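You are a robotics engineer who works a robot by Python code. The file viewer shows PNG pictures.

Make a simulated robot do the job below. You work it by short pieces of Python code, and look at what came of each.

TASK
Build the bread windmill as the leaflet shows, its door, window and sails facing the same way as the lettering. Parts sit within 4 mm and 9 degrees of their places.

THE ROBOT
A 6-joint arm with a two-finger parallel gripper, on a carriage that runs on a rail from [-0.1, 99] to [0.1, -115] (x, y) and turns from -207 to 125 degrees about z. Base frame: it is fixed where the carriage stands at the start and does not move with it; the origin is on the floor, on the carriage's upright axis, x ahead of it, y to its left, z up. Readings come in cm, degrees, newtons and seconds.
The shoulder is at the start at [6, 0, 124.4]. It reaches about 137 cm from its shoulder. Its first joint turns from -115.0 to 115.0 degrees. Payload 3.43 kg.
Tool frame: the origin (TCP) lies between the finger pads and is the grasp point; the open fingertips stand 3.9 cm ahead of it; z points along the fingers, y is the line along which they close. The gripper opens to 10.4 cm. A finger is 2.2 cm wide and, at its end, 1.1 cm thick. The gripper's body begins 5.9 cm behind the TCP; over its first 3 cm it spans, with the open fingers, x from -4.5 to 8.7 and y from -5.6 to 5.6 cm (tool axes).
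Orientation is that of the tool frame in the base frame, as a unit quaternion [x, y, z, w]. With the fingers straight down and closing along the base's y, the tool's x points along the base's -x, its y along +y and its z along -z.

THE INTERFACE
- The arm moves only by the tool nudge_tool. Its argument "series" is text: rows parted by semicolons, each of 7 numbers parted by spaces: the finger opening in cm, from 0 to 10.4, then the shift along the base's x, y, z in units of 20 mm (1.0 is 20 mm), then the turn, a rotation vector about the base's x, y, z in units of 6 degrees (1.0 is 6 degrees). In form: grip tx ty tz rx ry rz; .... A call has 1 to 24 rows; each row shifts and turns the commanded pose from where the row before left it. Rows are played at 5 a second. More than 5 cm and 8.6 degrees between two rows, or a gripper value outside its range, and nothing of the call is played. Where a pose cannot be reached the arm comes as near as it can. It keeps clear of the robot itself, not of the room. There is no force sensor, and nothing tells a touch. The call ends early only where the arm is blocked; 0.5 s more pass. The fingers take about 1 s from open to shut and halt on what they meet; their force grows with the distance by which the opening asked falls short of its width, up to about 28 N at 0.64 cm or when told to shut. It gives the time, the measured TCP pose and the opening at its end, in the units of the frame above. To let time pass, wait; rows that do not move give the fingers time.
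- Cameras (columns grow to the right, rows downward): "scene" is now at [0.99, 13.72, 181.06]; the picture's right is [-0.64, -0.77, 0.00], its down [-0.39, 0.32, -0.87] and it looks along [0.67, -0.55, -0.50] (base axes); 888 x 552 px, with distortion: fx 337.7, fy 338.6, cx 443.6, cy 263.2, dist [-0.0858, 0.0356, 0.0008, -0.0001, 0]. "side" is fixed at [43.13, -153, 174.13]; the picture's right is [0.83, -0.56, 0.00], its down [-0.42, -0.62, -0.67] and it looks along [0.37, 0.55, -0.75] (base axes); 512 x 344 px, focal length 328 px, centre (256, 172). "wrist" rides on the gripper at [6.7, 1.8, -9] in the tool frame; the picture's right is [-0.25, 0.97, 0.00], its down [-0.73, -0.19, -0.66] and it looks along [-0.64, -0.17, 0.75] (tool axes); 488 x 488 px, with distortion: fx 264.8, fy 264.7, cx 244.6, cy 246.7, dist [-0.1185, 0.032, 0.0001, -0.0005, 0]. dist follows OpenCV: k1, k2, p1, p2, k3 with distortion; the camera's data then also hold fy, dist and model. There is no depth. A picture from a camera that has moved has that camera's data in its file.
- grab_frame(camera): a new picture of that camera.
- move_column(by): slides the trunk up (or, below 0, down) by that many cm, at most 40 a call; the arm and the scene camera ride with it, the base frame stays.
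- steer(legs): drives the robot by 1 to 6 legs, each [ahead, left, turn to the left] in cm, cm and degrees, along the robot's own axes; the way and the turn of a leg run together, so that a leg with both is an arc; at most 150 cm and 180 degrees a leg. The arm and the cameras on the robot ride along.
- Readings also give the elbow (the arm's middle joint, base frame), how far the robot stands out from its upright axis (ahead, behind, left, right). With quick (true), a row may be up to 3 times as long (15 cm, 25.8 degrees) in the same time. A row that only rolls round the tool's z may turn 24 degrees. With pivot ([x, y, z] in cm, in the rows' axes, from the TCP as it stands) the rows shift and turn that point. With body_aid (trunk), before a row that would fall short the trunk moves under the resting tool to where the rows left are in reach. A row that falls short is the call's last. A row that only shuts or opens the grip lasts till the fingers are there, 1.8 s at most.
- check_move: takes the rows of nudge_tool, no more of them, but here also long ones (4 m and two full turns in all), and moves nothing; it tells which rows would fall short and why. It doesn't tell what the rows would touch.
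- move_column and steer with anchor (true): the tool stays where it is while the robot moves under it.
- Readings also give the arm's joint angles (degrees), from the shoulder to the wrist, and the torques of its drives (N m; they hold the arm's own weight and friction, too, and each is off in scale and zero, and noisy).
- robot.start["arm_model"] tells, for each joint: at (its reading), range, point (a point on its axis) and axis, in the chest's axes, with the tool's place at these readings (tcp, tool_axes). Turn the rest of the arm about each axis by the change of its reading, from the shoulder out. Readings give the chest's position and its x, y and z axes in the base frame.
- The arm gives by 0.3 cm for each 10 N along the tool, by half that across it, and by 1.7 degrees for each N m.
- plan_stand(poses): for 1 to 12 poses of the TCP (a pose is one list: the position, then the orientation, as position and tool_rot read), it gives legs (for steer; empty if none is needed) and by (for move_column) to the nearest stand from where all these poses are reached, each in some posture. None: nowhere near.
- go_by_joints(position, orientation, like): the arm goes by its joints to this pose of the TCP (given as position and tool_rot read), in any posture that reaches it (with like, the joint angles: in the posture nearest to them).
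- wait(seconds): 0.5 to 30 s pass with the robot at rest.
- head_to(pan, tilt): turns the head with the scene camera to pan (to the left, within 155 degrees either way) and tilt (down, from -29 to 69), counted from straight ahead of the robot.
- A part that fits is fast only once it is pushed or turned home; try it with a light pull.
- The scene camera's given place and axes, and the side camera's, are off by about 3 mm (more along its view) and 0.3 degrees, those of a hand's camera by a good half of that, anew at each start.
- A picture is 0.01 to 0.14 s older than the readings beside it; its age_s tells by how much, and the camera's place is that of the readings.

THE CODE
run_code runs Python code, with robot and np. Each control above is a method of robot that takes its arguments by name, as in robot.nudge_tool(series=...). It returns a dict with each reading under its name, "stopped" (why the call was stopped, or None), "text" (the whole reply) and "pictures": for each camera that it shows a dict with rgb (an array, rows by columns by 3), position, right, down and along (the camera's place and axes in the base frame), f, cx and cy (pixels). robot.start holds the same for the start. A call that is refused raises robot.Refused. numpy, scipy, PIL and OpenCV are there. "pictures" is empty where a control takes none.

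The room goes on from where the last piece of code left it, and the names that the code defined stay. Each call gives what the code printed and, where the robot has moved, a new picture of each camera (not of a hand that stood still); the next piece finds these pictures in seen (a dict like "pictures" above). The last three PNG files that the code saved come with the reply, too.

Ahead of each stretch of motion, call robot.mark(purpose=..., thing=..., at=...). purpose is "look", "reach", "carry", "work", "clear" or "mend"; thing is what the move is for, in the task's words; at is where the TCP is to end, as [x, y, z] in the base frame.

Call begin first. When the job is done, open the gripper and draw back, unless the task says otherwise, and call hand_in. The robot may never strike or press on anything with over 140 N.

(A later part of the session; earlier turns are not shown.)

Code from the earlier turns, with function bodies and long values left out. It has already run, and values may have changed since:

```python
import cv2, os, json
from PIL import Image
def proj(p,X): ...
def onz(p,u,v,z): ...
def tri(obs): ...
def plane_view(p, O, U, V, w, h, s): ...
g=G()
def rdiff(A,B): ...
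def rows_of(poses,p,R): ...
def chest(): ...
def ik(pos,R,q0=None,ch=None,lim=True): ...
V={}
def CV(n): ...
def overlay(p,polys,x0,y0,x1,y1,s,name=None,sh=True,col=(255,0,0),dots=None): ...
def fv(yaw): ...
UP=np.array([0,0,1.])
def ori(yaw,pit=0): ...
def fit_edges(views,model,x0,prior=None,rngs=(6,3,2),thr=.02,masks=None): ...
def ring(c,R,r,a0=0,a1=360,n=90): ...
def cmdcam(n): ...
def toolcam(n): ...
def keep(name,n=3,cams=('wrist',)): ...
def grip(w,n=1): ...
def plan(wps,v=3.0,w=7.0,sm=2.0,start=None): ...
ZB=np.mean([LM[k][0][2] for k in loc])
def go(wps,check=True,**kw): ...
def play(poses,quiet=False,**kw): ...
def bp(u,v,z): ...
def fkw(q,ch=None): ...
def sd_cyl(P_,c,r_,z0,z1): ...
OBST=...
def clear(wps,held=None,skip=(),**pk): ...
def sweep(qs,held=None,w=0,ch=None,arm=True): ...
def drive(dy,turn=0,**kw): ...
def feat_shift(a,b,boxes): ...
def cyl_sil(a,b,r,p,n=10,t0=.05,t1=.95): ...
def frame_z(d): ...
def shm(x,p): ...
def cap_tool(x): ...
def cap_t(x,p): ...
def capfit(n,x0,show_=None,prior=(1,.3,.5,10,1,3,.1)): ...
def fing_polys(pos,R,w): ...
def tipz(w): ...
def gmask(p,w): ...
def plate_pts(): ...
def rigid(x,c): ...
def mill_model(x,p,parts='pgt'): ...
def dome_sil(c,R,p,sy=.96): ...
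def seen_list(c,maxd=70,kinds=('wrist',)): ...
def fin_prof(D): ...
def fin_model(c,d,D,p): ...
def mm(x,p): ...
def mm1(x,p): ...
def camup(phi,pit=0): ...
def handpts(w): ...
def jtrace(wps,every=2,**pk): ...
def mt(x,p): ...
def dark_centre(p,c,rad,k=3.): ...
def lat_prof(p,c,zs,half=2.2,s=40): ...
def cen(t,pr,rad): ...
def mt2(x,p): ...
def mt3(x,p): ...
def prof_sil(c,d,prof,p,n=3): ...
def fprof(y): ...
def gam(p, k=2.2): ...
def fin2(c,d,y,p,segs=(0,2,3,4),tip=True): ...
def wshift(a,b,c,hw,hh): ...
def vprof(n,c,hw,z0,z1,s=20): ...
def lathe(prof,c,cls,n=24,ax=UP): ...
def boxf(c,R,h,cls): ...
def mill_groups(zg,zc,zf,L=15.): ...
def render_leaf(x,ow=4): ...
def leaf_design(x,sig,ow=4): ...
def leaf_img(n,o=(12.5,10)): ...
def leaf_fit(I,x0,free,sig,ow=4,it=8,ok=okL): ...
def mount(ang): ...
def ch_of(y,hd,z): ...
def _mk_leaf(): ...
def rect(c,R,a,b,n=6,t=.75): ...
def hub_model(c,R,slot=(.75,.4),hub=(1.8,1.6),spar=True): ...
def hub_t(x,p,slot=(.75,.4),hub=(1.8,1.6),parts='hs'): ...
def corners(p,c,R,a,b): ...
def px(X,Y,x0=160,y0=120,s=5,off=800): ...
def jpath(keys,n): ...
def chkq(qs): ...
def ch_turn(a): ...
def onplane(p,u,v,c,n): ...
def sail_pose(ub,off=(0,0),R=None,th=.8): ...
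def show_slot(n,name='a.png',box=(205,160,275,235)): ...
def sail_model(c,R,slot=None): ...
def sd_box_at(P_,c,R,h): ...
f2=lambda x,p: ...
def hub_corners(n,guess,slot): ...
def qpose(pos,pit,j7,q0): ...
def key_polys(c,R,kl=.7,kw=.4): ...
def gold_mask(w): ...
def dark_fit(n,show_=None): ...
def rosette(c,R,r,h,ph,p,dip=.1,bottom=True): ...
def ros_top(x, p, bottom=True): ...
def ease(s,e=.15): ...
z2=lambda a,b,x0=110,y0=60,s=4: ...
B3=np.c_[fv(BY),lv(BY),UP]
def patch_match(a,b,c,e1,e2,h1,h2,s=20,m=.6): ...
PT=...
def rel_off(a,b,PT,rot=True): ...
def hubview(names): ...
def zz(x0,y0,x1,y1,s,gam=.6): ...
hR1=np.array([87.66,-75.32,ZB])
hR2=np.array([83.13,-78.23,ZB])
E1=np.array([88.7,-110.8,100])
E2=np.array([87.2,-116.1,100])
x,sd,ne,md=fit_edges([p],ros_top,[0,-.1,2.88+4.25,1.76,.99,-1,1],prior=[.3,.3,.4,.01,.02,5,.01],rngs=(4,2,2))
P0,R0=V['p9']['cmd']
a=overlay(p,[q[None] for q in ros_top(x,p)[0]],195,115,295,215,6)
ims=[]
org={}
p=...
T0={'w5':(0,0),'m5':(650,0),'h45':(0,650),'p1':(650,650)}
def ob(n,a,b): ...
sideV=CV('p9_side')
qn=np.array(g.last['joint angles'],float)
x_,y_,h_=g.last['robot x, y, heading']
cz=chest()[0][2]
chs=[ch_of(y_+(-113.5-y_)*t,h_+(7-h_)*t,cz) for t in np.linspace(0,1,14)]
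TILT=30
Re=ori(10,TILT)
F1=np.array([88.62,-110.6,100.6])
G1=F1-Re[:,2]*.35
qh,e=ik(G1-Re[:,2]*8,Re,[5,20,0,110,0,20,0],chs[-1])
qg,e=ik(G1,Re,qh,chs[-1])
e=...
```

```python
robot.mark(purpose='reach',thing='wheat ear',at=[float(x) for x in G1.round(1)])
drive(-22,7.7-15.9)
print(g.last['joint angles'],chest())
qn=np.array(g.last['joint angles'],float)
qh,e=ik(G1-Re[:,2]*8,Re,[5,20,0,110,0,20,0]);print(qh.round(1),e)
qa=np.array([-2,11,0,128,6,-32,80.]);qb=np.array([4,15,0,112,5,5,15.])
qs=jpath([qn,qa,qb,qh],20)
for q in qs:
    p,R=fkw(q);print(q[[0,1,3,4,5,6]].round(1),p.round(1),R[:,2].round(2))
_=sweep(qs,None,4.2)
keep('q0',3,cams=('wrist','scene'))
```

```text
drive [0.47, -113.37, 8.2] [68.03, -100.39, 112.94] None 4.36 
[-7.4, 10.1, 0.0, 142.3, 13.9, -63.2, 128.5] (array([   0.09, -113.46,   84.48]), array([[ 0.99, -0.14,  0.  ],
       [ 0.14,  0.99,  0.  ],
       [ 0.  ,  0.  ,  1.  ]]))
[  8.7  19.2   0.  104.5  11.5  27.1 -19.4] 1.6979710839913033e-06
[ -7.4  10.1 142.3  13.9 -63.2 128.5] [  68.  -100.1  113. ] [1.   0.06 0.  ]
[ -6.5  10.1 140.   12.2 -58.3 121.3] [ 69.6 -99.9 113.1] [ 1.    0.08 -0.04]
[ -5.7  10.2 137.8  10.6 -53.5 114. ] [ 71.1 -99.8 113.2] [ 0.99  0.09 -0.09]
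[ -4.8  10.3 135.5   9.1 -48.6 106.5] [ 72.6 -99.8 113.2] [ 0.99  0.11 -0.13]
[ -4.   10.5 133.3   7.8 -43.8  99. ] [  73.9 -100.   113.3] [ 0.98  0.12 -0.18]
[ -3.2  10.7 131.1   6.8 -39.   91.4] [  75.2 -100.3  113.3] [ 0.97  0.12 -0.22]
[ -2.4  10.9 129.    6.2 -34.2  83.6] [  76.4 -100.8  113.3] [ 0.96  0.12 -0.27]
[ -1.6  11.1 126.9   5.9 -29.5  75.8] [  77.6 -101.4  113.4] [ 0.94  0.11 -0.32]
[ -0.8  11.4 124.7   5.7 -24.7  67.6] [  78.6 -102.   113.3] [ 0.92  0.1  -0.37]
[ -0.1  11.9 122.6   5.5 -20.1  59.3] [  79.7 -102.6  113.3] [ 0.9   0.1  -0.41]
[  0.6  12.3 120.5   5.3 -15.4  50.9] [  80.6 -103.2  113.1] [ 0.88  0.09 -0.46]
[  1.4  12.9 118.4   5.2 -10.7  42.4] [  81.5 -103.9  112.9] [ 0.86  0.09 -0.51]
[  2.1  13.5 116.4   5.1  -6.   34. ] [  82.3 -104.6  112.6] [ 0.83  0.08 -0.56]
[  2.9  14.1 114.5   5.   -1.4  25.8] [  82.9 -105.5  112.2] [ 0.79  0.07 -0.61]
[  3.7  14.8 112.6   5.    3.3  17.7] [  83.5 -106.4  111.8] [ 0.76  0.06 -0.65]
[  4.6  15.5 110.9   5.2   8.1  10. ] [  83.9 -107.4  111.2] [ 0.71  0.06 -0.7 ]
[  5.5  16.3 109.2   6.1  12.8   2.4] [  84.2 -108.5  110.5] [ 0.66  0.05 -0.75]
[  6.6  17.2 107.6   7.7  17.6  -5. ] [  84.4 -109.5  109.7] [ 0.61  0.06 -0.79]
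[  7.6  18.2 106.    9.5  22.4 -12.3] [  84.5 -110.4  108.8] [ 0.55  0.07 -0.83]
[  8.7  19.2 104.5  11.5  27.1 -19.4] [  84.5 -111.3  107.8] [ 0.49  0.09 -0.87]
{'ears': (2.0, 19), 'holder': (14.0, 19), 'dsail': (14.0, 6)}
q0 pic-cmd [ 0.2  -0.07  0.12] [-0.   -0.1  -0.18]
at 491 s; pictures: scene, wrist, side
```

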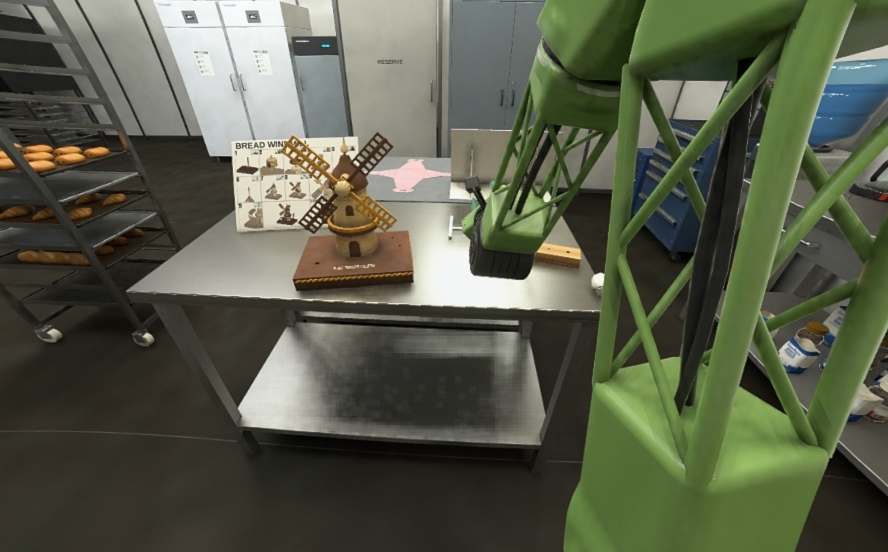

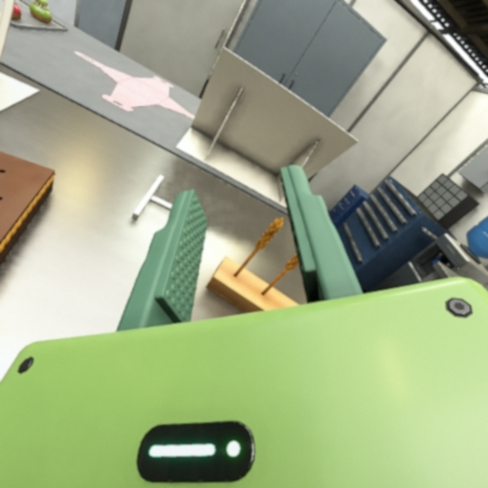

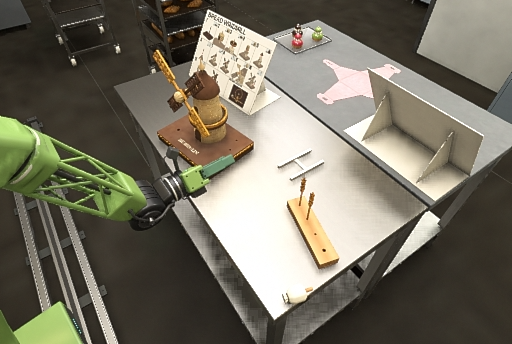

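```python
def jrows(keys,w0,w1,vp=3.0,vw=7.6,e=.12,N=None):
    qs=jpath(keys,400);P_=[fkw(q) for q in qs]
    dp,dR=g.pos-P_[0][0],None
    d=np.r_[0,np.cumsum([max(np.linalg.norm(P_[i+1][0]-P_[i][0])/vp,np.linalg.norm(rdiff(P_[i][1],P_[i+1][1]))/vw) for i in range(399)])]
    N=N or int(np.ceil(d[-1]/(1-e)));s=np.linspace(0,1,N+1)[1:]
    idx=np.interp(ease(s,e)*d[-1],d,np.arange(400)).round().astype(int)
    return [(P_[i][0]+dp*(1-t),P_[i][1],w0+(w1-w0)*t) for i,t in zip(idx,s)]
ps=jrows([qn,qa,qb,qh],4.4,4.4)
print(len(ps),robot.check_move(series='; '.join(rows_of(ps[:24],g.pos,g.R)))['text'][:200])
if len(ps)<=24:
    play(ps)
    keep('q1',4,cams=('wrist','side'))
    p=cmdcam('q1')
    overlay(p,[np.array([[88.62,-110.6,91.1],[88.62,-110.6,104.3]]),np.array([[87.27,-115.9,91.1],[86.95,-115.65,104.3]])],150,20,400,270,4,'a.png')
```

```text
23 every row is in reach
t 496.1 pos [84.49, -111.44, 107.98] err [-0.02 -0.12  0.15] rot err [ 0.05 -0.24  0.1 ] grip 4.36 J [8.5, 19.1, 0.0, 104.6, 11.8, 26.9, -19.7] stopped None
q1 pic-cmd [-0.02 -0.27  0.21] [ 0.13 -0.15  0.06]
at 496 s; pictures: scene, wrist, side, a.png
```

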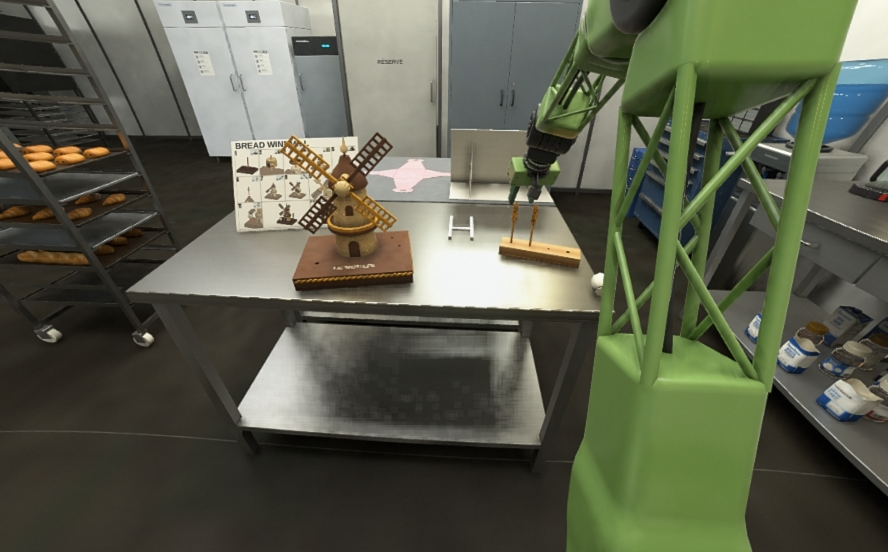

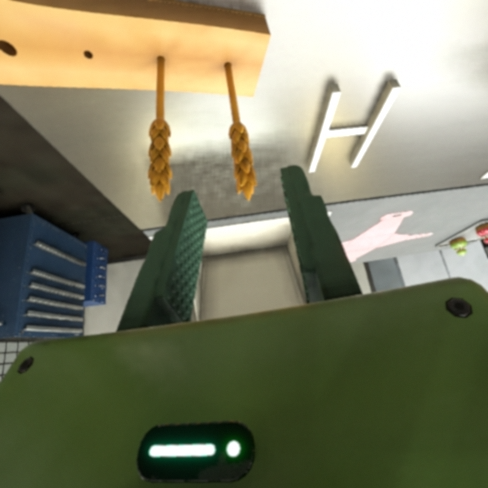

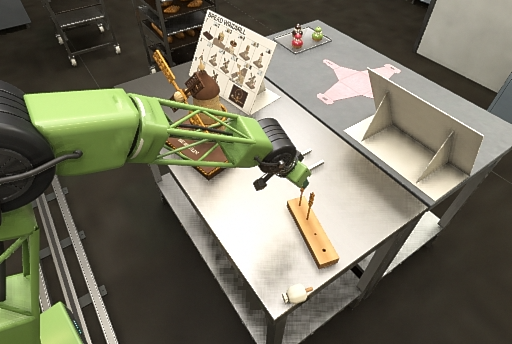

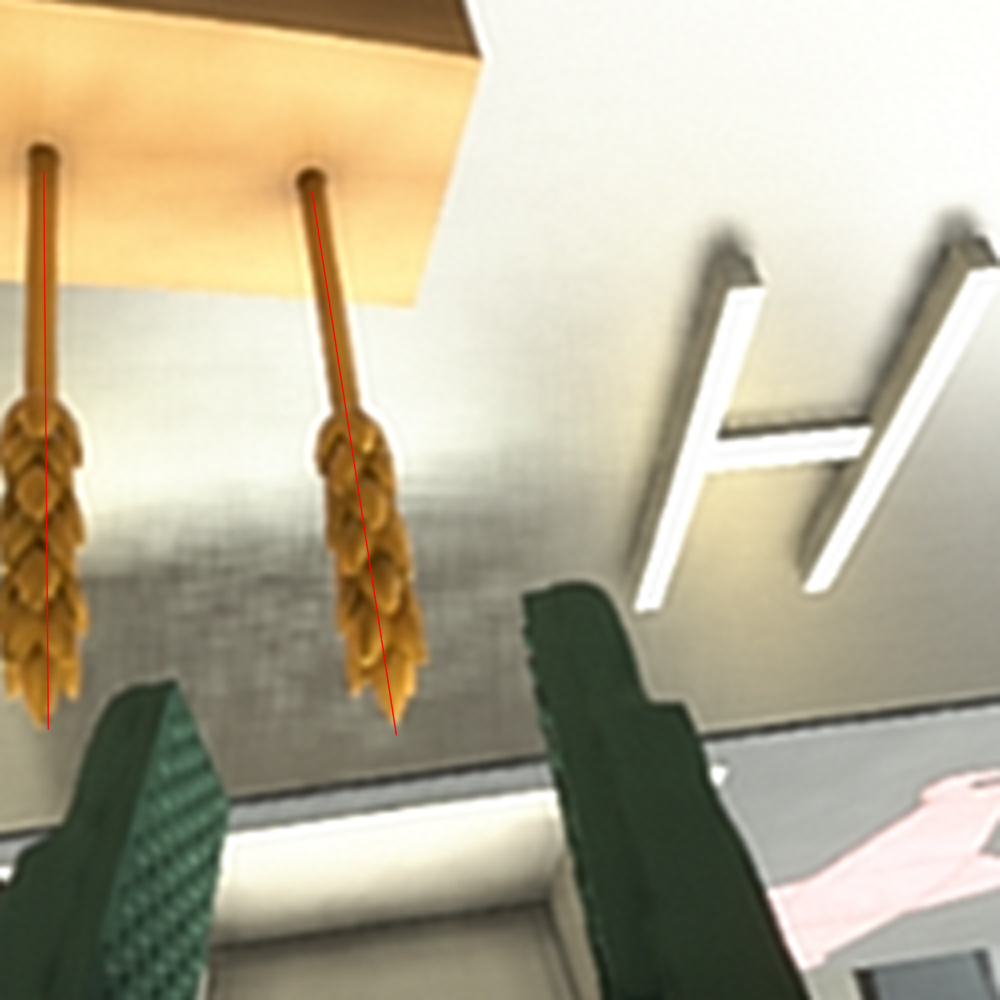

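```python
def upright(n,c,z0,z1,hw=1.6,s=60,cam=cmdcam):
    p=cam(n);d=(c-np.array(p['position']))*[1,1,0];d/=np.linalg.norm(d);l=np.array([-d[1],d[0],0])
    im=plane_view(p,np.array([c[0],c[1],z1])+l*hw,-l,-UP,2*hw,z1-z0,s).copy()
    cv2.line(im,(int(hw*s),0),(int(hw*s),im.shape[0]),(255,0,0),1)
    for z in range(int(np.ceil(z0)),int(z1)+1): y=int((z1-z)*s);cv2.line(im,(0,y),(14,y),(0,0,255),1);cv2.putText(im,str(z),(16,y+4),0,.4,(0,0,255),1)
    for a in (-.8,.8): cv2.line(im,(int((hw+a)*s),0),(int((hw+a)*s),im.shape[0]),(0,160,255),1)
    return im
F2=np.array([87.2,-115.85,100.6])
ims=[upright(n,F1,90,105.5,cam=(cmdcam if n=='q1' else CV)) for n in ('q1','q0','m5','h45')]+[upright(n,F2,90,105.5,cam=(cmdcam if n=='q1' else CV)) for n in ('q1','m5')]
Image.fromarray(np.hstack(ims)).save('a.png')
```

```text
at 496 s; pictures: a.png
```

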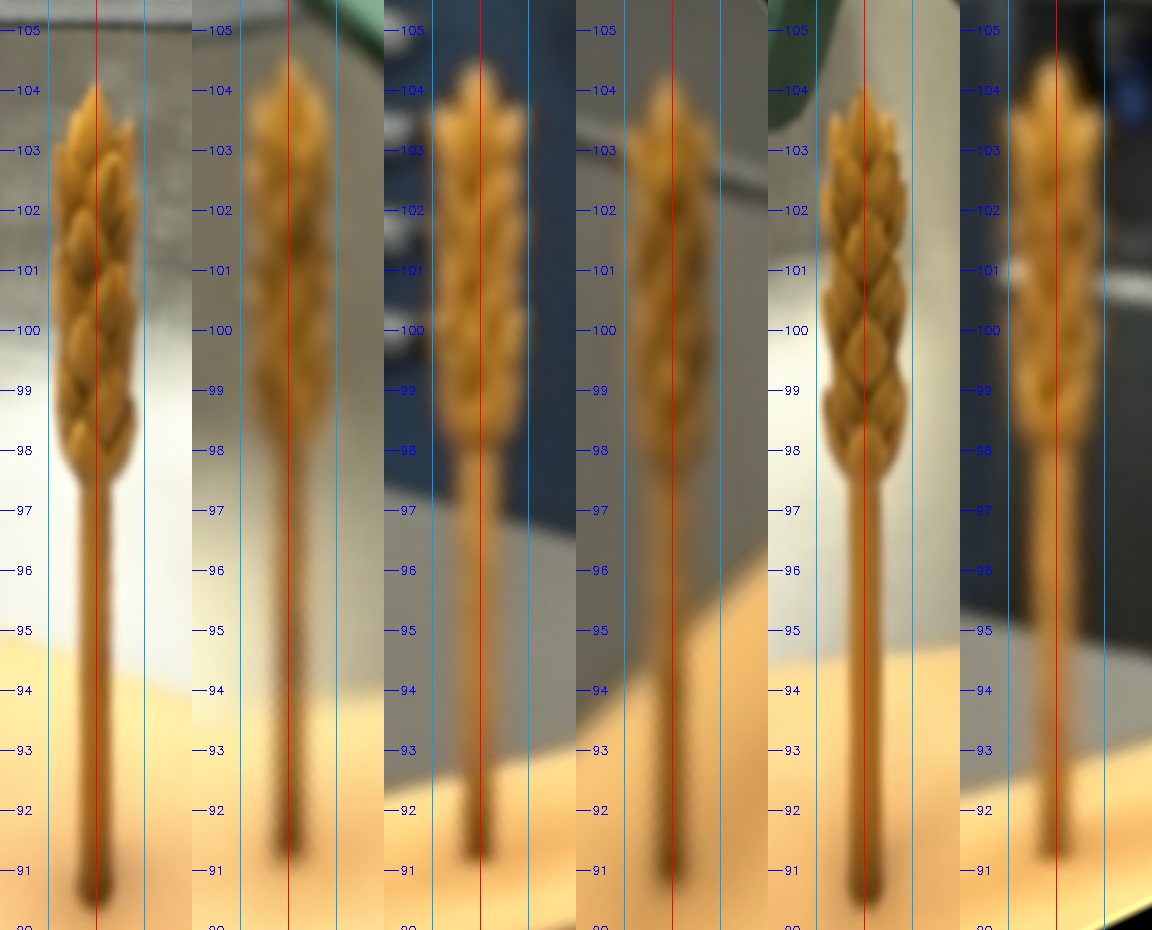

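```python
G1=np.array([88.58,-110.58,100.7])-Re[:,2]*.35
go([(G1-Re[:,2]*2.5,Re,3.0,2.2),(G1,Re,2.4,1.0)],sm=2)
keep('q2',4,cams=('wrist',))
p=cmdcam('q2')
overlay(p,[np.array([[88.62,-110.6,90.9],[88.62,-110.6,104.3]]),np.array([[87.27,-115.9,90.9],[87.2,-115.85,104.3]])],130,10,380,330,3.5 if 0 else 4,'a.png')
```

```text
t 498.0 pos [88.54, -110.72, 101.19] err [ 0.13 -0.11  0.19] rot err [ 0.04 -0.13  0.1 ] grip 2.45 J [7.8, 24.8, 0.0, 104.4, 13.6, 21.6, -21.2] stopped None
q2 pic-cmd [ 0.09 -0.2   0.22] [ 0.19 -0.13  0.2 ]
at 498 s; pictures: scene, wrist, side, a.png
```

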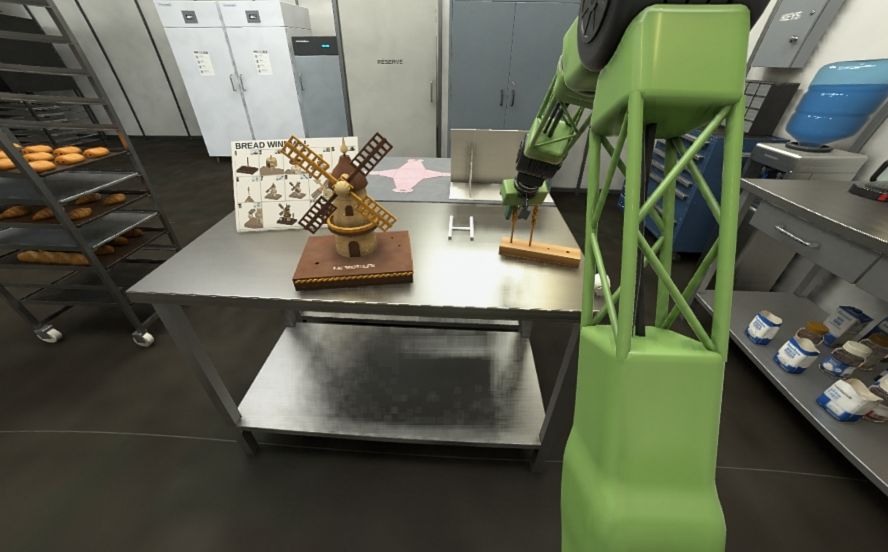

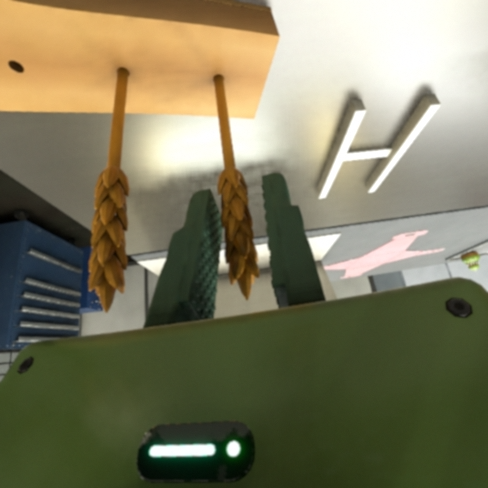

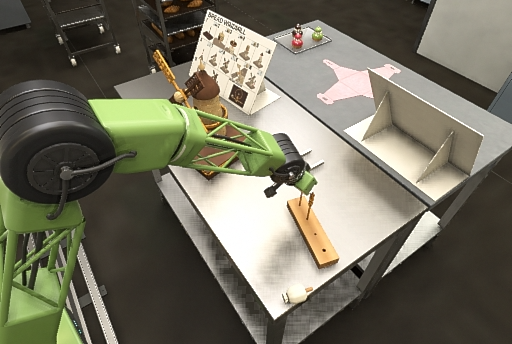

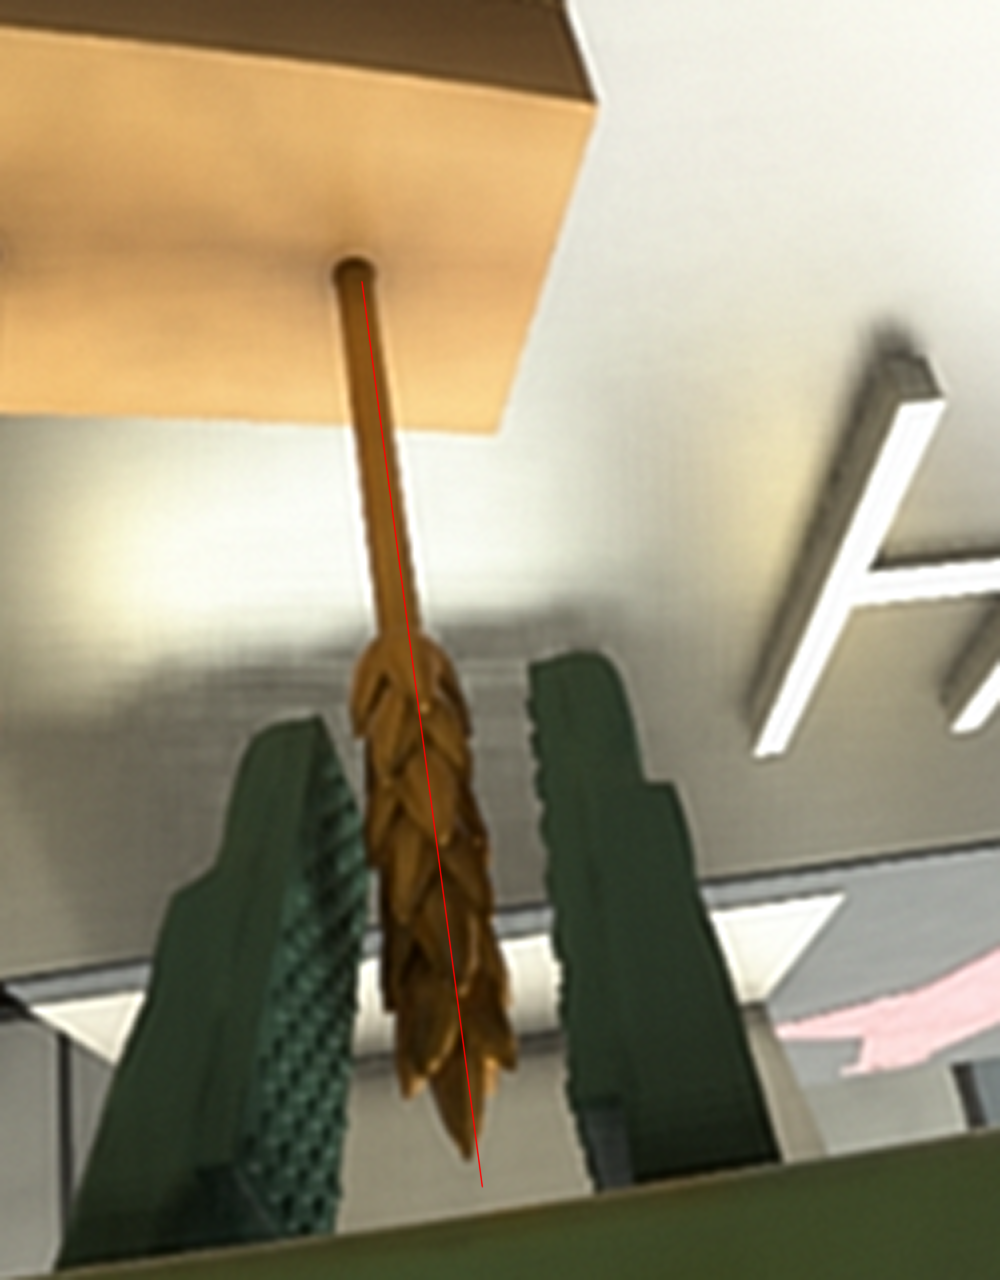

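```python
def stem_model(x,p):
    # cmd frame: foot (x0,x1) at z=90.9, lean x2,x3 per cm, radius x4
    a=np.array([x[0],x[1],90.9]);d=np.array([x[2],x[3],1.]);return cyl_sil(a+d*.8,a+d*6.2,x[4],p,n=14,t0=0,t1=1)
for n in ('q1','q2'):
    p=cmdcam(n)
    for F in (F1,F2):
        X=onz(p,*dark_centre(p,np.array([F[0],F[1],90.9]),4.5),90.9)
        x,sd,ne,md=fit_edges([p],stem_model,[X[0],X[1],0,0,.28],prior=[.1,.3,.01,.05,.1],rngs=(4,2,2))
        print(n,X.round(2),x.round(3),ne,round(md,2),'tool',(Re.T@(np.array([x[0]+x[2]*9.8,x[1]+x[3]*9.8,100.7])-V[n]['cmd'][0])).round(2))
p=cmdcam('q2')
print('top',Re.T@(onplane(p,*z2(468,1160,130,10),F1,fv(10))-g.pos),onplane(p,*z2(468,1160,130,10),F1,fv(10)))
for (a,b) in((358,700),(468,700),(368,850),(487,850),(385,1000),(512,1000)):
    X=onplane(p,*z2(a,b,130,10),F1,fv(10));print((Re.T@(X-g.pos)).round(2),X[2].round(1))
```

```text
q1 [  88.6  -110.61   90.9 ] [  88.6  -110.6    -0.      0.      0.28] 28 0.04 tool [-0.03  0.01  8.25]
q1 [  87.19 -115.9    90.9 ] [  87.19 -115.88   -0.      0.      0.28] 28 0.05 tool [ 1.96 -4.93  7.1 ]
q2 [  88.49 -110.73   90.9 ] [  88.49 -110.71   -0.      0.      0.28] 28 0.03 tool [ 0.1  -0.1   0.29]
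q2 [  87.08 -115.92   90.9 ] [  87.08 -115.93    0.      0.      0.28] 28 0.07 tool [ 2.07 -4.98 -0.85]
top [-1.69 -0.13 -2.5 ] [  88.64 -110.71  104.01]
[ 1.18 -0.76  2.47] 98.3
[1.   0.59 2.16] 98.6
[ 0.17 -0.83  0.71] 100.3
[0.01 0.54 0.44] 100.6
[-0.75 -0.83 -0.87] 102.1
[-0.88  0.57 -1.1 ] 102.4
at 498 s; pictures: none, as the robot has not moved
```

```python
G1b=G1-Re[:,1]*.15
play([(G1b,Re,2.0),(G1b,Re,1.7),(G1b,Re,1.7),(G1b,Re,1.15),(G1b,Re,1.15)])
keep('q3',4,cams=('wrist',))
p=cmdcam('q3');print(g.last['grip_width'])
for F in (F1,F2):
    X=onz(p,*dark_centre(p,np.array([F[0],F[1],90.9]),4.5),90.9)
    x,sd,ne,md=fit_edges([p],stem_model,[X[0],X[1],0,0,.28],prior=[.1,.3,.01,.05,.1],rngs=(4,2,2));print(X.round(2),np.round(x*[1,1,57.3,57.3,1],2).tolist())
Image.fromarray(np.hstack([cv2.resize(V[n]['rgb'][50:320,160:320],None,fx=4,fy=4,interpolation=cv2.INTER_CUBIC) for n in('q2','q3')])).save('a.png')
```

```text
t 499.4 pos [88.52, -110.94, 101.05] err [ 0.09 -0.18  0.05] rot err [ 0.16 -0.23  0.13] grip 1.68 J [7.9, 24.9, 0.0, 104.4, 13.9, 21.6, -21.7] stopped None
q3 pic-cmd [ 0.11 -0.11  0.18] [ 0.18 -0.18  0.16]
1.68
[  88.52 -110.7    90.9 ] [88.52, -110.72, -0.04, 0.15, 0.26]
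[  87.1  -115.93   90.9 ] [87.1, -115.92, 0.06, 0.25, 0.28]
at 499 s; pictures: scene, wrist, side, a.png
```

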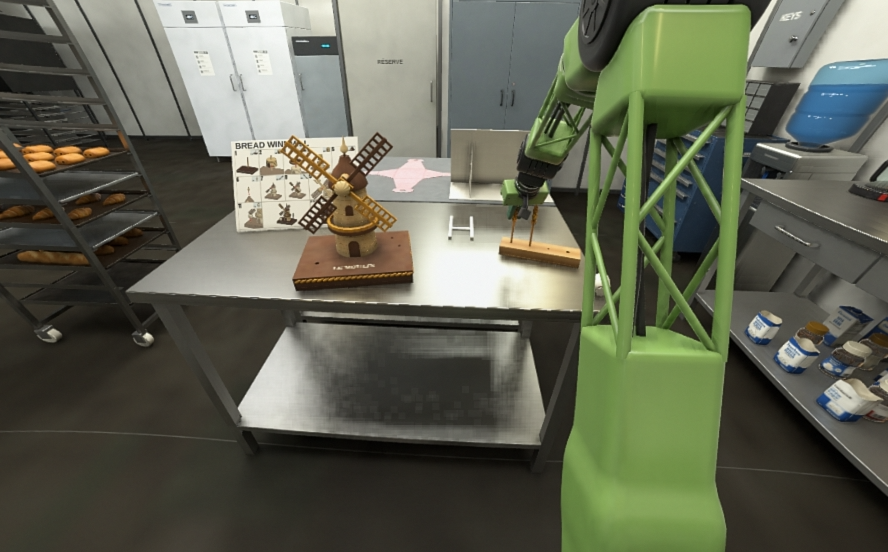

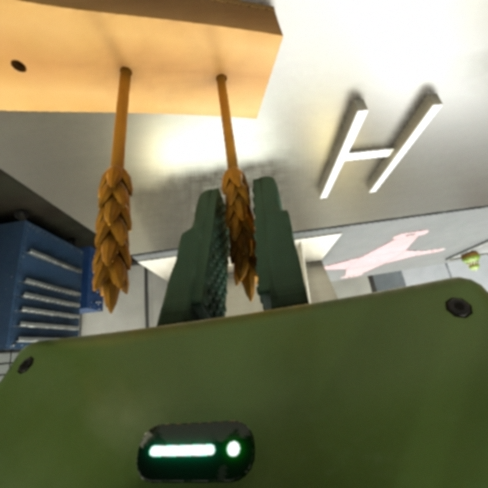

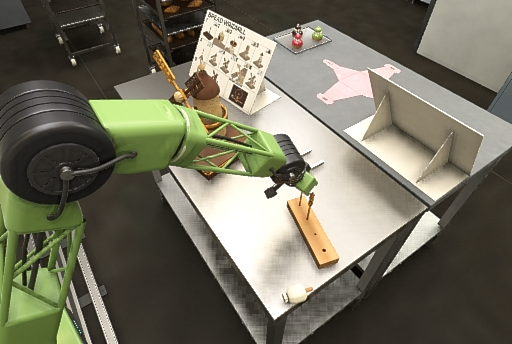

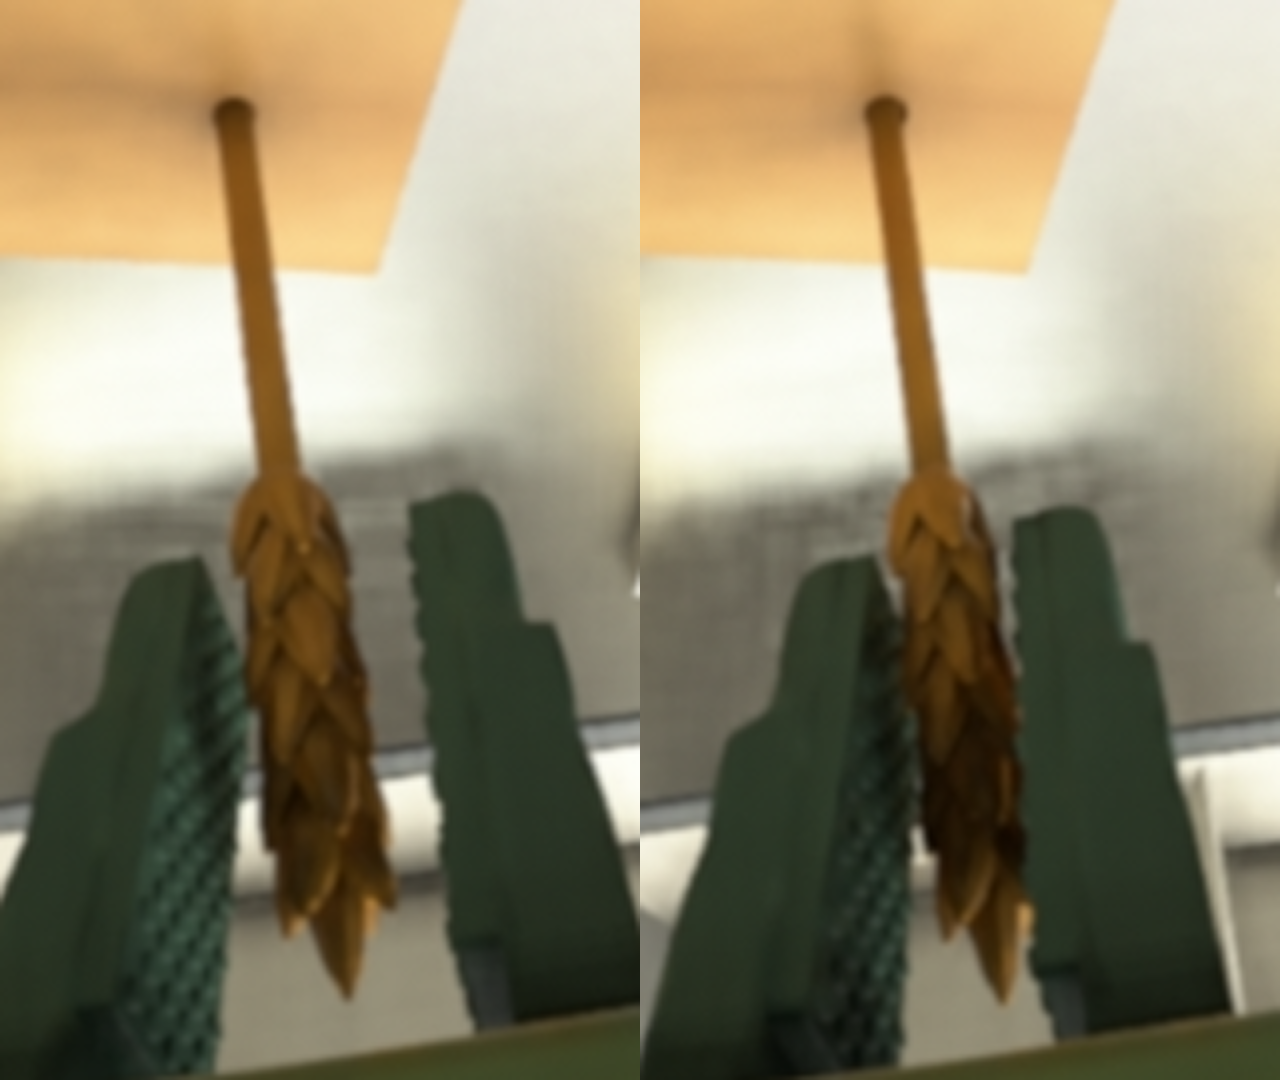

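```python
grip(1.56,2)
keep('q4',4,cams=('wrist',))
p=cmdcam('q4');print(g.last['grip_width'])
for F in (F1,F2):
    X=onz(p,*dark_centre(p,np.array([F[0],F[1],90.9]),4.5),90.9)
    x,sd,ne,md=fit_edges([p],stem_model,[X[0],X[1],0,0,.28],prior=[.1,.3,.01,.05,.1],rngs=(4,2,2));print(X.round(2),np.round(x*[1,1,57.3,57.3,1],3).tolist())
Image.fromarray(np.hstack([cv2.resize(V[n]['rgb'][50:320,185:295],None,fx=4,fy=4,interpolation=cv2.INTER_CUBIC) for n in('q2','q3','q4')])).save('a.png')
```

```text
t 500.5 pos [88.52, -110.94, 101.05] err [ 0.09 -0.18  0.05] rot err [ 0.16 -0.23  0.13] grip 1.7 J [7.9, 24.9, 0.0, 104.4, 13.9, 21.6, -21.7] stopped None
q4 pic-cmd [ 0.11 -0.12  0.17] [ 0.18 -0.18  0.16]
1.7
[  88.51 -110.7    90.9 ] [88.507, -110.71, -0.044, 0.125, 0.26]
[  87.08 -115.94   90.9 ] [87.085, -115.909, 0.048, 0.276, 0.28]
at 501 s; pictures: scene, wrist, side, a.png
```

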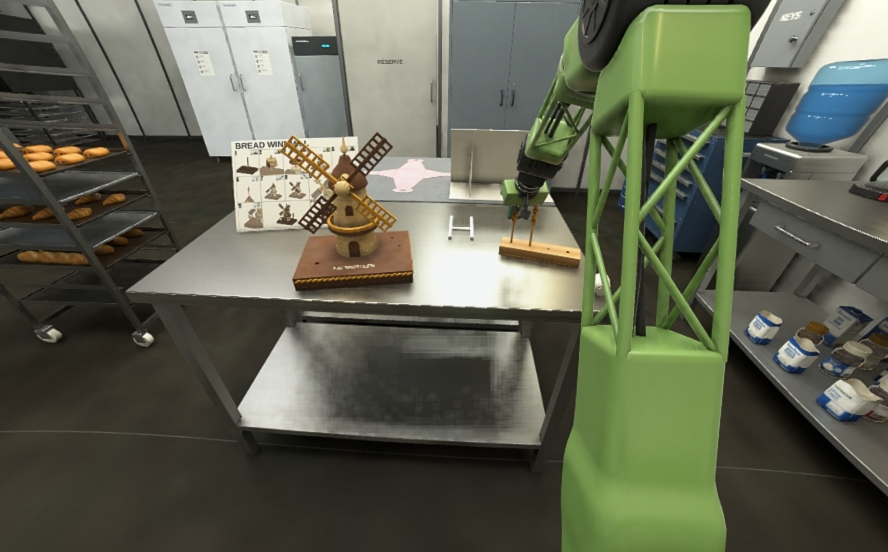

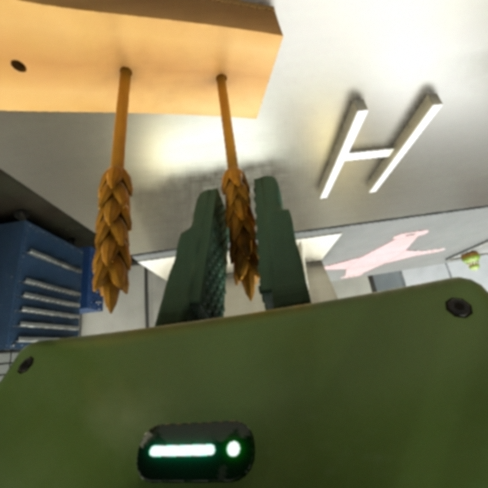

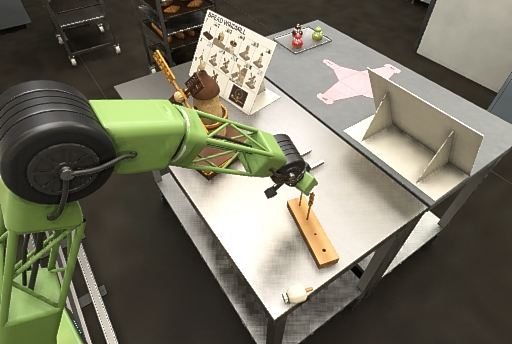

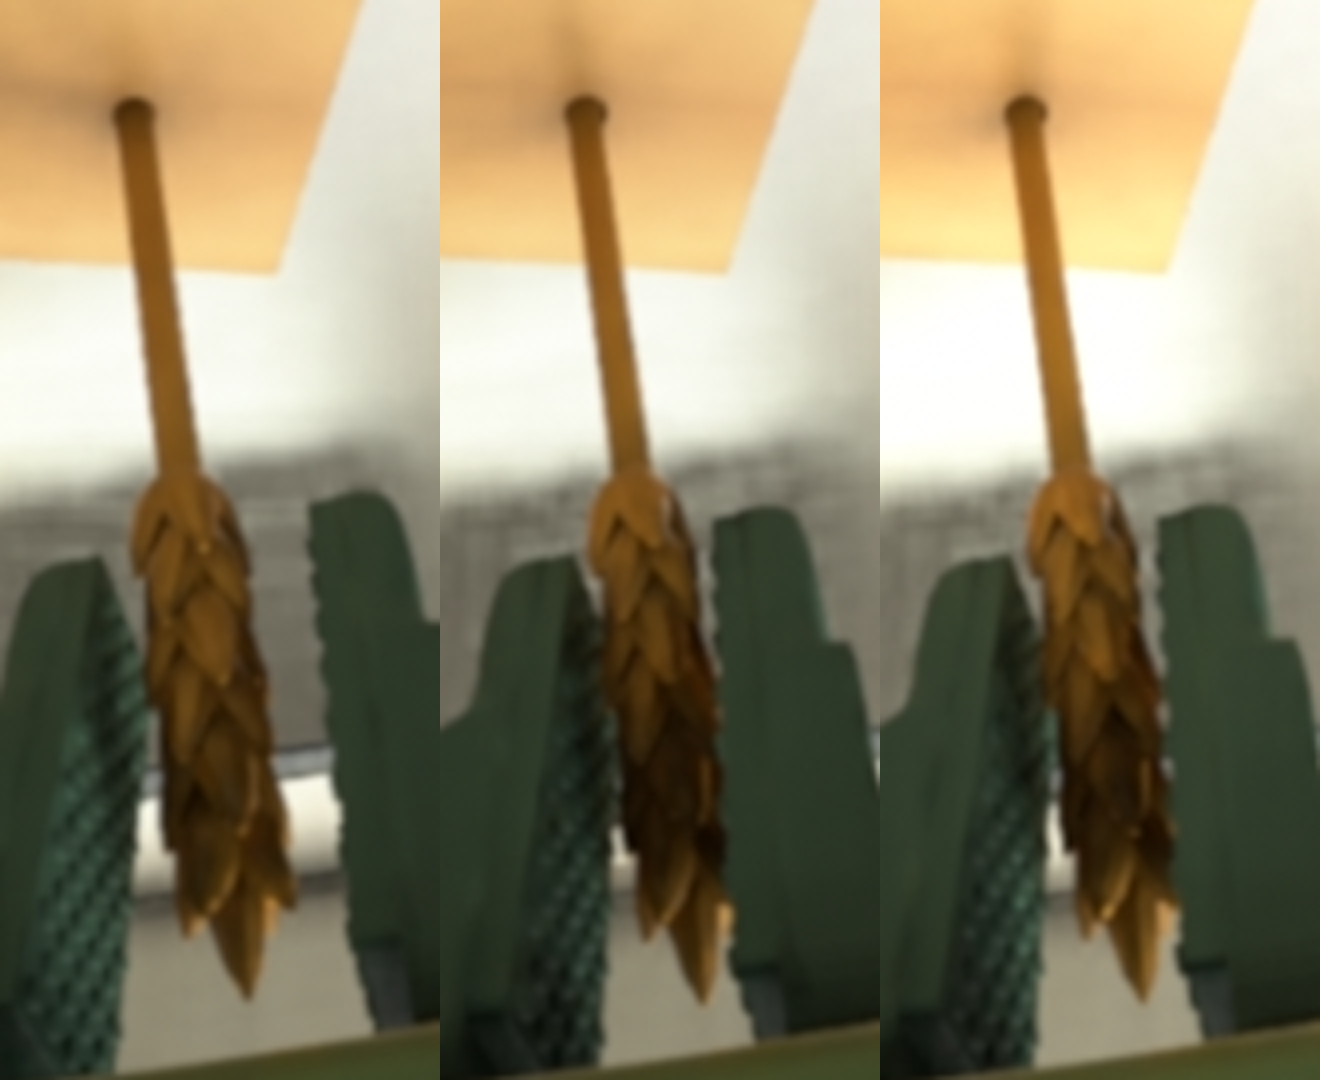

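```python
OBST.pop('ears',None)
OBST['ear2']=lambda P_:sd_cyl(P_,np.array([87.2,-115.9]),.9,90.9,104.4)
try: print(OBST['ear2'](np.array([[87.2,-113.9,100.]])))
except Exception as e: print(e)
dT=Re.T@(-UP)
EARG=Re.T@(np.array([88.51,-110.71,100.7])-g.pos);print(EARG,dT)
HELD=np.array([EARG+dT*t for t in np.linspace(-3.6,12.8,10)])
Rp=ori(100,TILT)
def ear_pose(h,ztip,L=12.5,R=None,off=(0,0,0)):
    R=Rp if R is None else R
    return np.array([h[0],h[1],ztip])+np.array(off)-R@(EARG+dT*L)
Hv=ear_pose(hR1,ZB+1.3,12.8);print(Hv)
wps=[(g.pos+UP*4.6,Re,None,1.3),(np.array([88.3,-106,107.0]),ori(22,TILT),None,3),(np.array([88.3,-84,107.2]),ori(90,TILT),None,3),(Hv+np.array([.3,-2.5,.3]),Rp,None,2.5),(Hv,Rp,None,1.2)]
clear(wps,held=HELD,sm=2.5)
qq=jtrace(wps,sm=2.5)
_=sweep(qq,HELD,1.7)
```

```text
[1.1]
[0.08 0.03 0.3 ] [0.5  0.   0.87]
[ 87.71 -75.4  106.31]
23 rows; clearance {'table': (0.0, 0.0), 'base': (1.3, 5.2), 't1': (5.16, 5.6), 't2': (3.14, 5.5), 'holder': (-1.48, 0.7), 'cap': (4.69, 5.6), 'gallery': (3.76, 5.6), 'ear2': (1.47, 0.0)}
0 [  88.4 -110.8  101.3] [  8.  25. 104.  13.  22. -21.] 
2 [  88.4 -110.8  103.1] [  8.  24. 103.  12.  24. -20.] 
4 [  88.4 -109.8  105.4] [  7.  23. 101.  13.  27. -22.] 
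6 [  88.3 -105.7  106.8] [  6.  23. 100.  21.  31. -36.] 
8 [  88.3 -101.2  107. ] [  4.  24.  98.  28.  36. -52.] 
10 [ 88.3 -96.9 107.1] [  2.  25.  95.  32.  42. -65.] 
12 [ 88.3 -92.5 107.1] [ -0.  27.  92.  34.  48. -76.] 
14 [ 88.3 -88.2 107.2] [ -2.  29.  87.  34.  56. -85.] 
16 [ 88.3 -83.8 107.1] [ -5.  32.  83.  33.  62. -92.] 
18 [ 88.1 -79.2 106.7] [ -8.  34.  79.  33.  66. -96.] 
20 [ 87.8 -76.3 106.4] [ -9.  35.  78.  33.  67. -96.] 
22 [ 87.7 -75.4 106.3] [-10.  35.  78.  33.  67. -95.] 
{'table': (0.3, 0), 'base': (1.3, 22), 'post': (7.5, 22), 't1': (5.1, 22), 't2': (3.1, 22), 'holder': (-1.0, 1), 'cap': (4.7, 22), 'gallery': (3.7, 22), 'finial': (9.2, 22), 'dsail': (3.5, 22), 'gsail': (8.3, 22), 'button': (12.1, 22), 'ear2': (1.4, 0)}
at 501 s; pictures: none, as the robot has not moved
```

```python
robot.mark(purpose='carry',thing='wheat ear',at=[float(x) for x in (Hv-UP*4).round(1)])
wps[0]=(g.pos+UP*5.2,Re,None,1.3)
print(len(plan(wps,sm=2.5)))
go(wps,sm=2.5)
keep('q5',5,cams=('wrist','side','scene'))
p=cmdcam('q5')
overlay(p,[ring(h,np.eye(3),.33,n=16)[0] for h in(hR1,hR2)]+[g.pos+np.array([EARG+dT*t for t in(3,12.5)])@g.R.T],140,0,300,200,6,'a.png')
```

```text
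23
t 505.5 pos [87.76, -75.41, 106.47] err [ 0.05 -0.01  0.16] rot err [ 0.1   0.02 -0.01] grip 1.7 J [-9.8, 35.0, 0.0, 77.5, 32.7, 66.8, -95.3] stopped None
q5 pic-cmd [ 0.22 -0.02  0.12] [0.07 0.25 0.09]
at 505 s; pictures: scene, wrist, side, a.png
```

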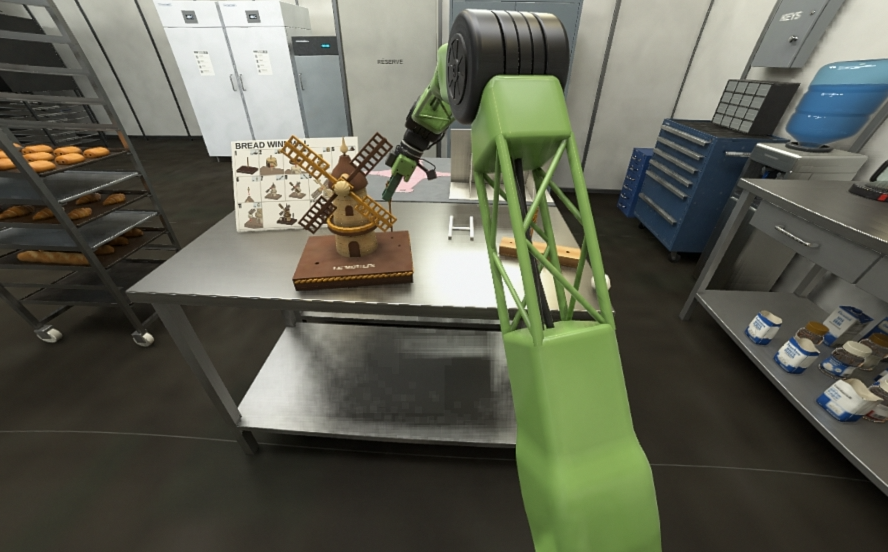

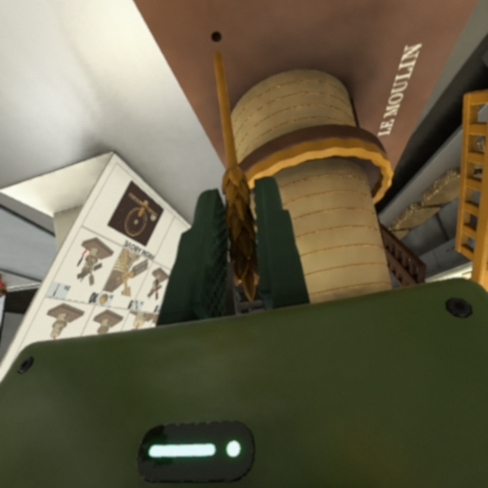

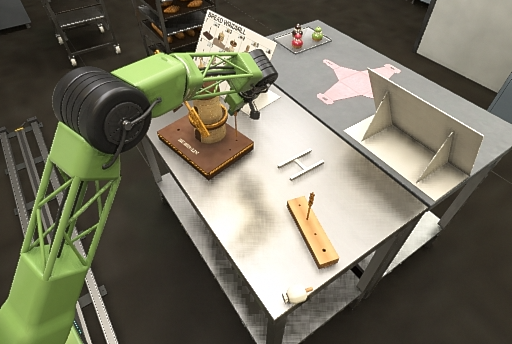

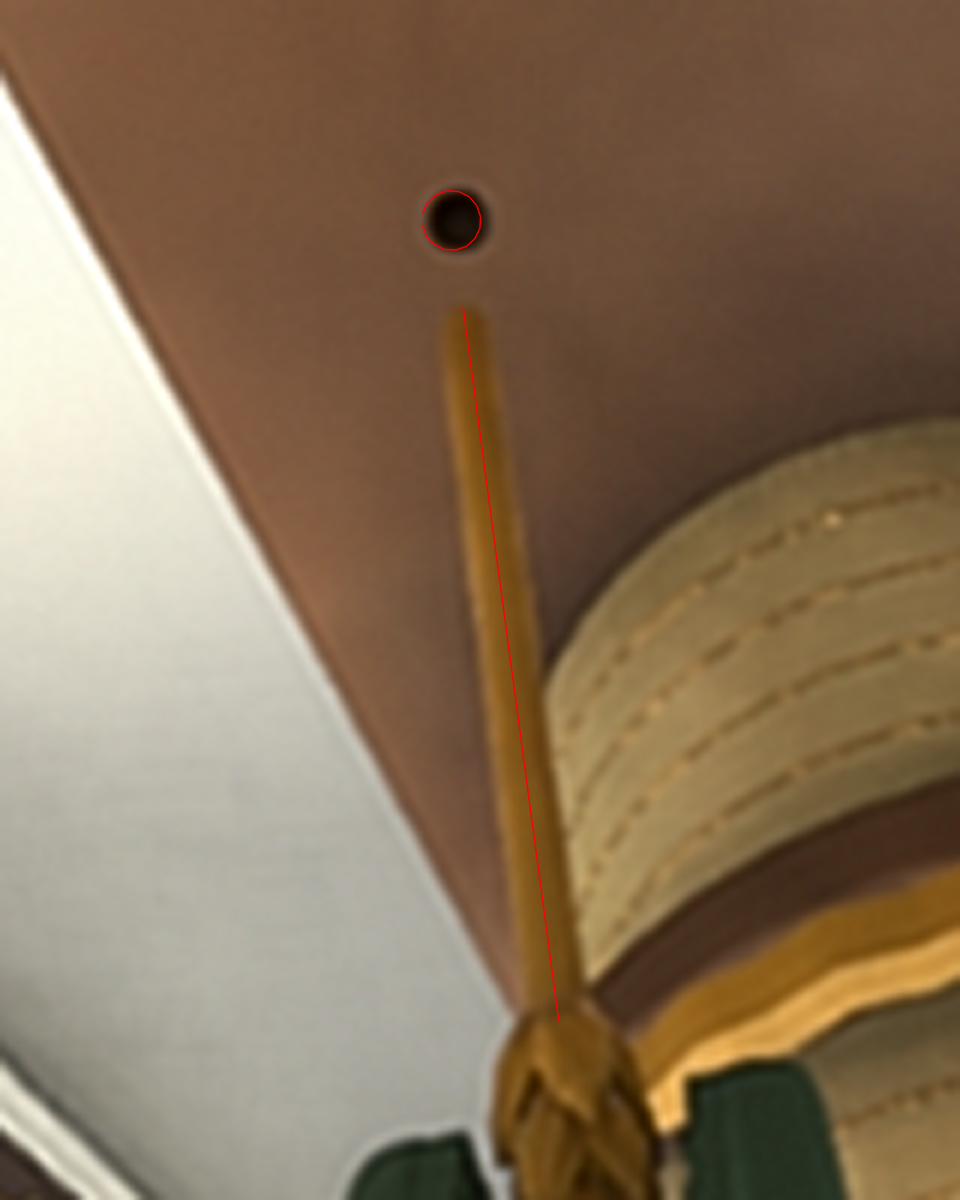

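```python
p=cmdcam('q5');tc=toolcam('q5')
print('head shift',feat_shift('q4','q5',[(222,160,250,200),(232,262,258,302)]))
Hh=onz(p,*dark_centre(p,hR1,7),ZB);print('hole',Hh.round(3),'CV',onz(CV('q5'),*dark_centre(p,hR1,7),ZB).round(2))
def hole_model(x,p): return ring(np.array([x[0],x[1],ZB]),np.eye(3),x[2],n=24)
x,sd,ne,md=fit_edges([p],hole_model,[Hh[0],Hh[1],.33],prior=[.3,.3,.1],rngs=(3,2));print(x.round(3),ne,md);Hh=np.array([x[0],x[1],ZB])
def stem_t(x,p):
    a=np.array([EARG[0],x[0],EARG[2]]);d=dT+[0,x[1],0];return cyl_sil(a+d*3.6,a+d*11.5,x[2],p,n=20,t0=0,t1=1)
x,sd,ne,md=fit_edges([tc],stem_t,[.03,0,.27],prior=[.2,.02,.1],rngs=(3,2));print('stem y',x.round(4),ne,md,'tip y',x[0]+x[1]*12)
xs5=x
# holder's top from its empty hole
obs=[]
for n in ('q1','q2','p1','h45','m5','q0'):
    q=CV(n);c=np.array([85.85,-121.2,90.9]);uv=proj(q,c[None])[0]
    if 8<uv[0]<480 and 8<uv[1]<480 and not gmask(None,V[n].get('w',10.4))[int(uv[1]),int(uv[0])]:
        D=np.linalg.norm(c-q['position']);obs.append((q,*dark_centre(q,c,max(2.5,130/D),k=5)));print(n,onz(*obs[-1],90.9).round(2))
print(tri(obs))
rg=V['q5']['rgb'][20:75,195:240].astype(float);rg=np.clip((rg-[60,30,0])*[2.5,3.5,3.5],0,255).astype(np.uint8)
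Image.fromarray(np.hstack([cv2.resize(rg,None,fx=14,fy=14,interpolation=cv2.INTER_CUBIC),overlay(tc,[ring(np.array([EARG[0],x[0],EARG[2]])+(dT+[0,x[1],0])*L,frame_z(dT),.27,n=20)[0] for L in(12,)],195,20,240,75,14)])).save('a.png')
```

```text
head shift [array([-0.44,  0.57]), array([-0.68, -9.29])]
hole [ 87.59 -75.31  91.9 ] CV [ 87.75 -75.25  91.9 ]
[ 87.58 -75.3    0.36] 24 0.03439201985577351
stem y [ 0.03 -0.    0.29] 31 0.11381589826846533 tip y 0.02448235072493721
q1 [  85.89 -121.45   90.9 ]
q2 [  86.01 -121.48   90.9 ]
p1 [  86.12 -121.39   90.9 ]
(array([  85.99, -121.41,   90.93]), [0.11, 0.04, 0.12])
at 505 s; pictures: a.png
```

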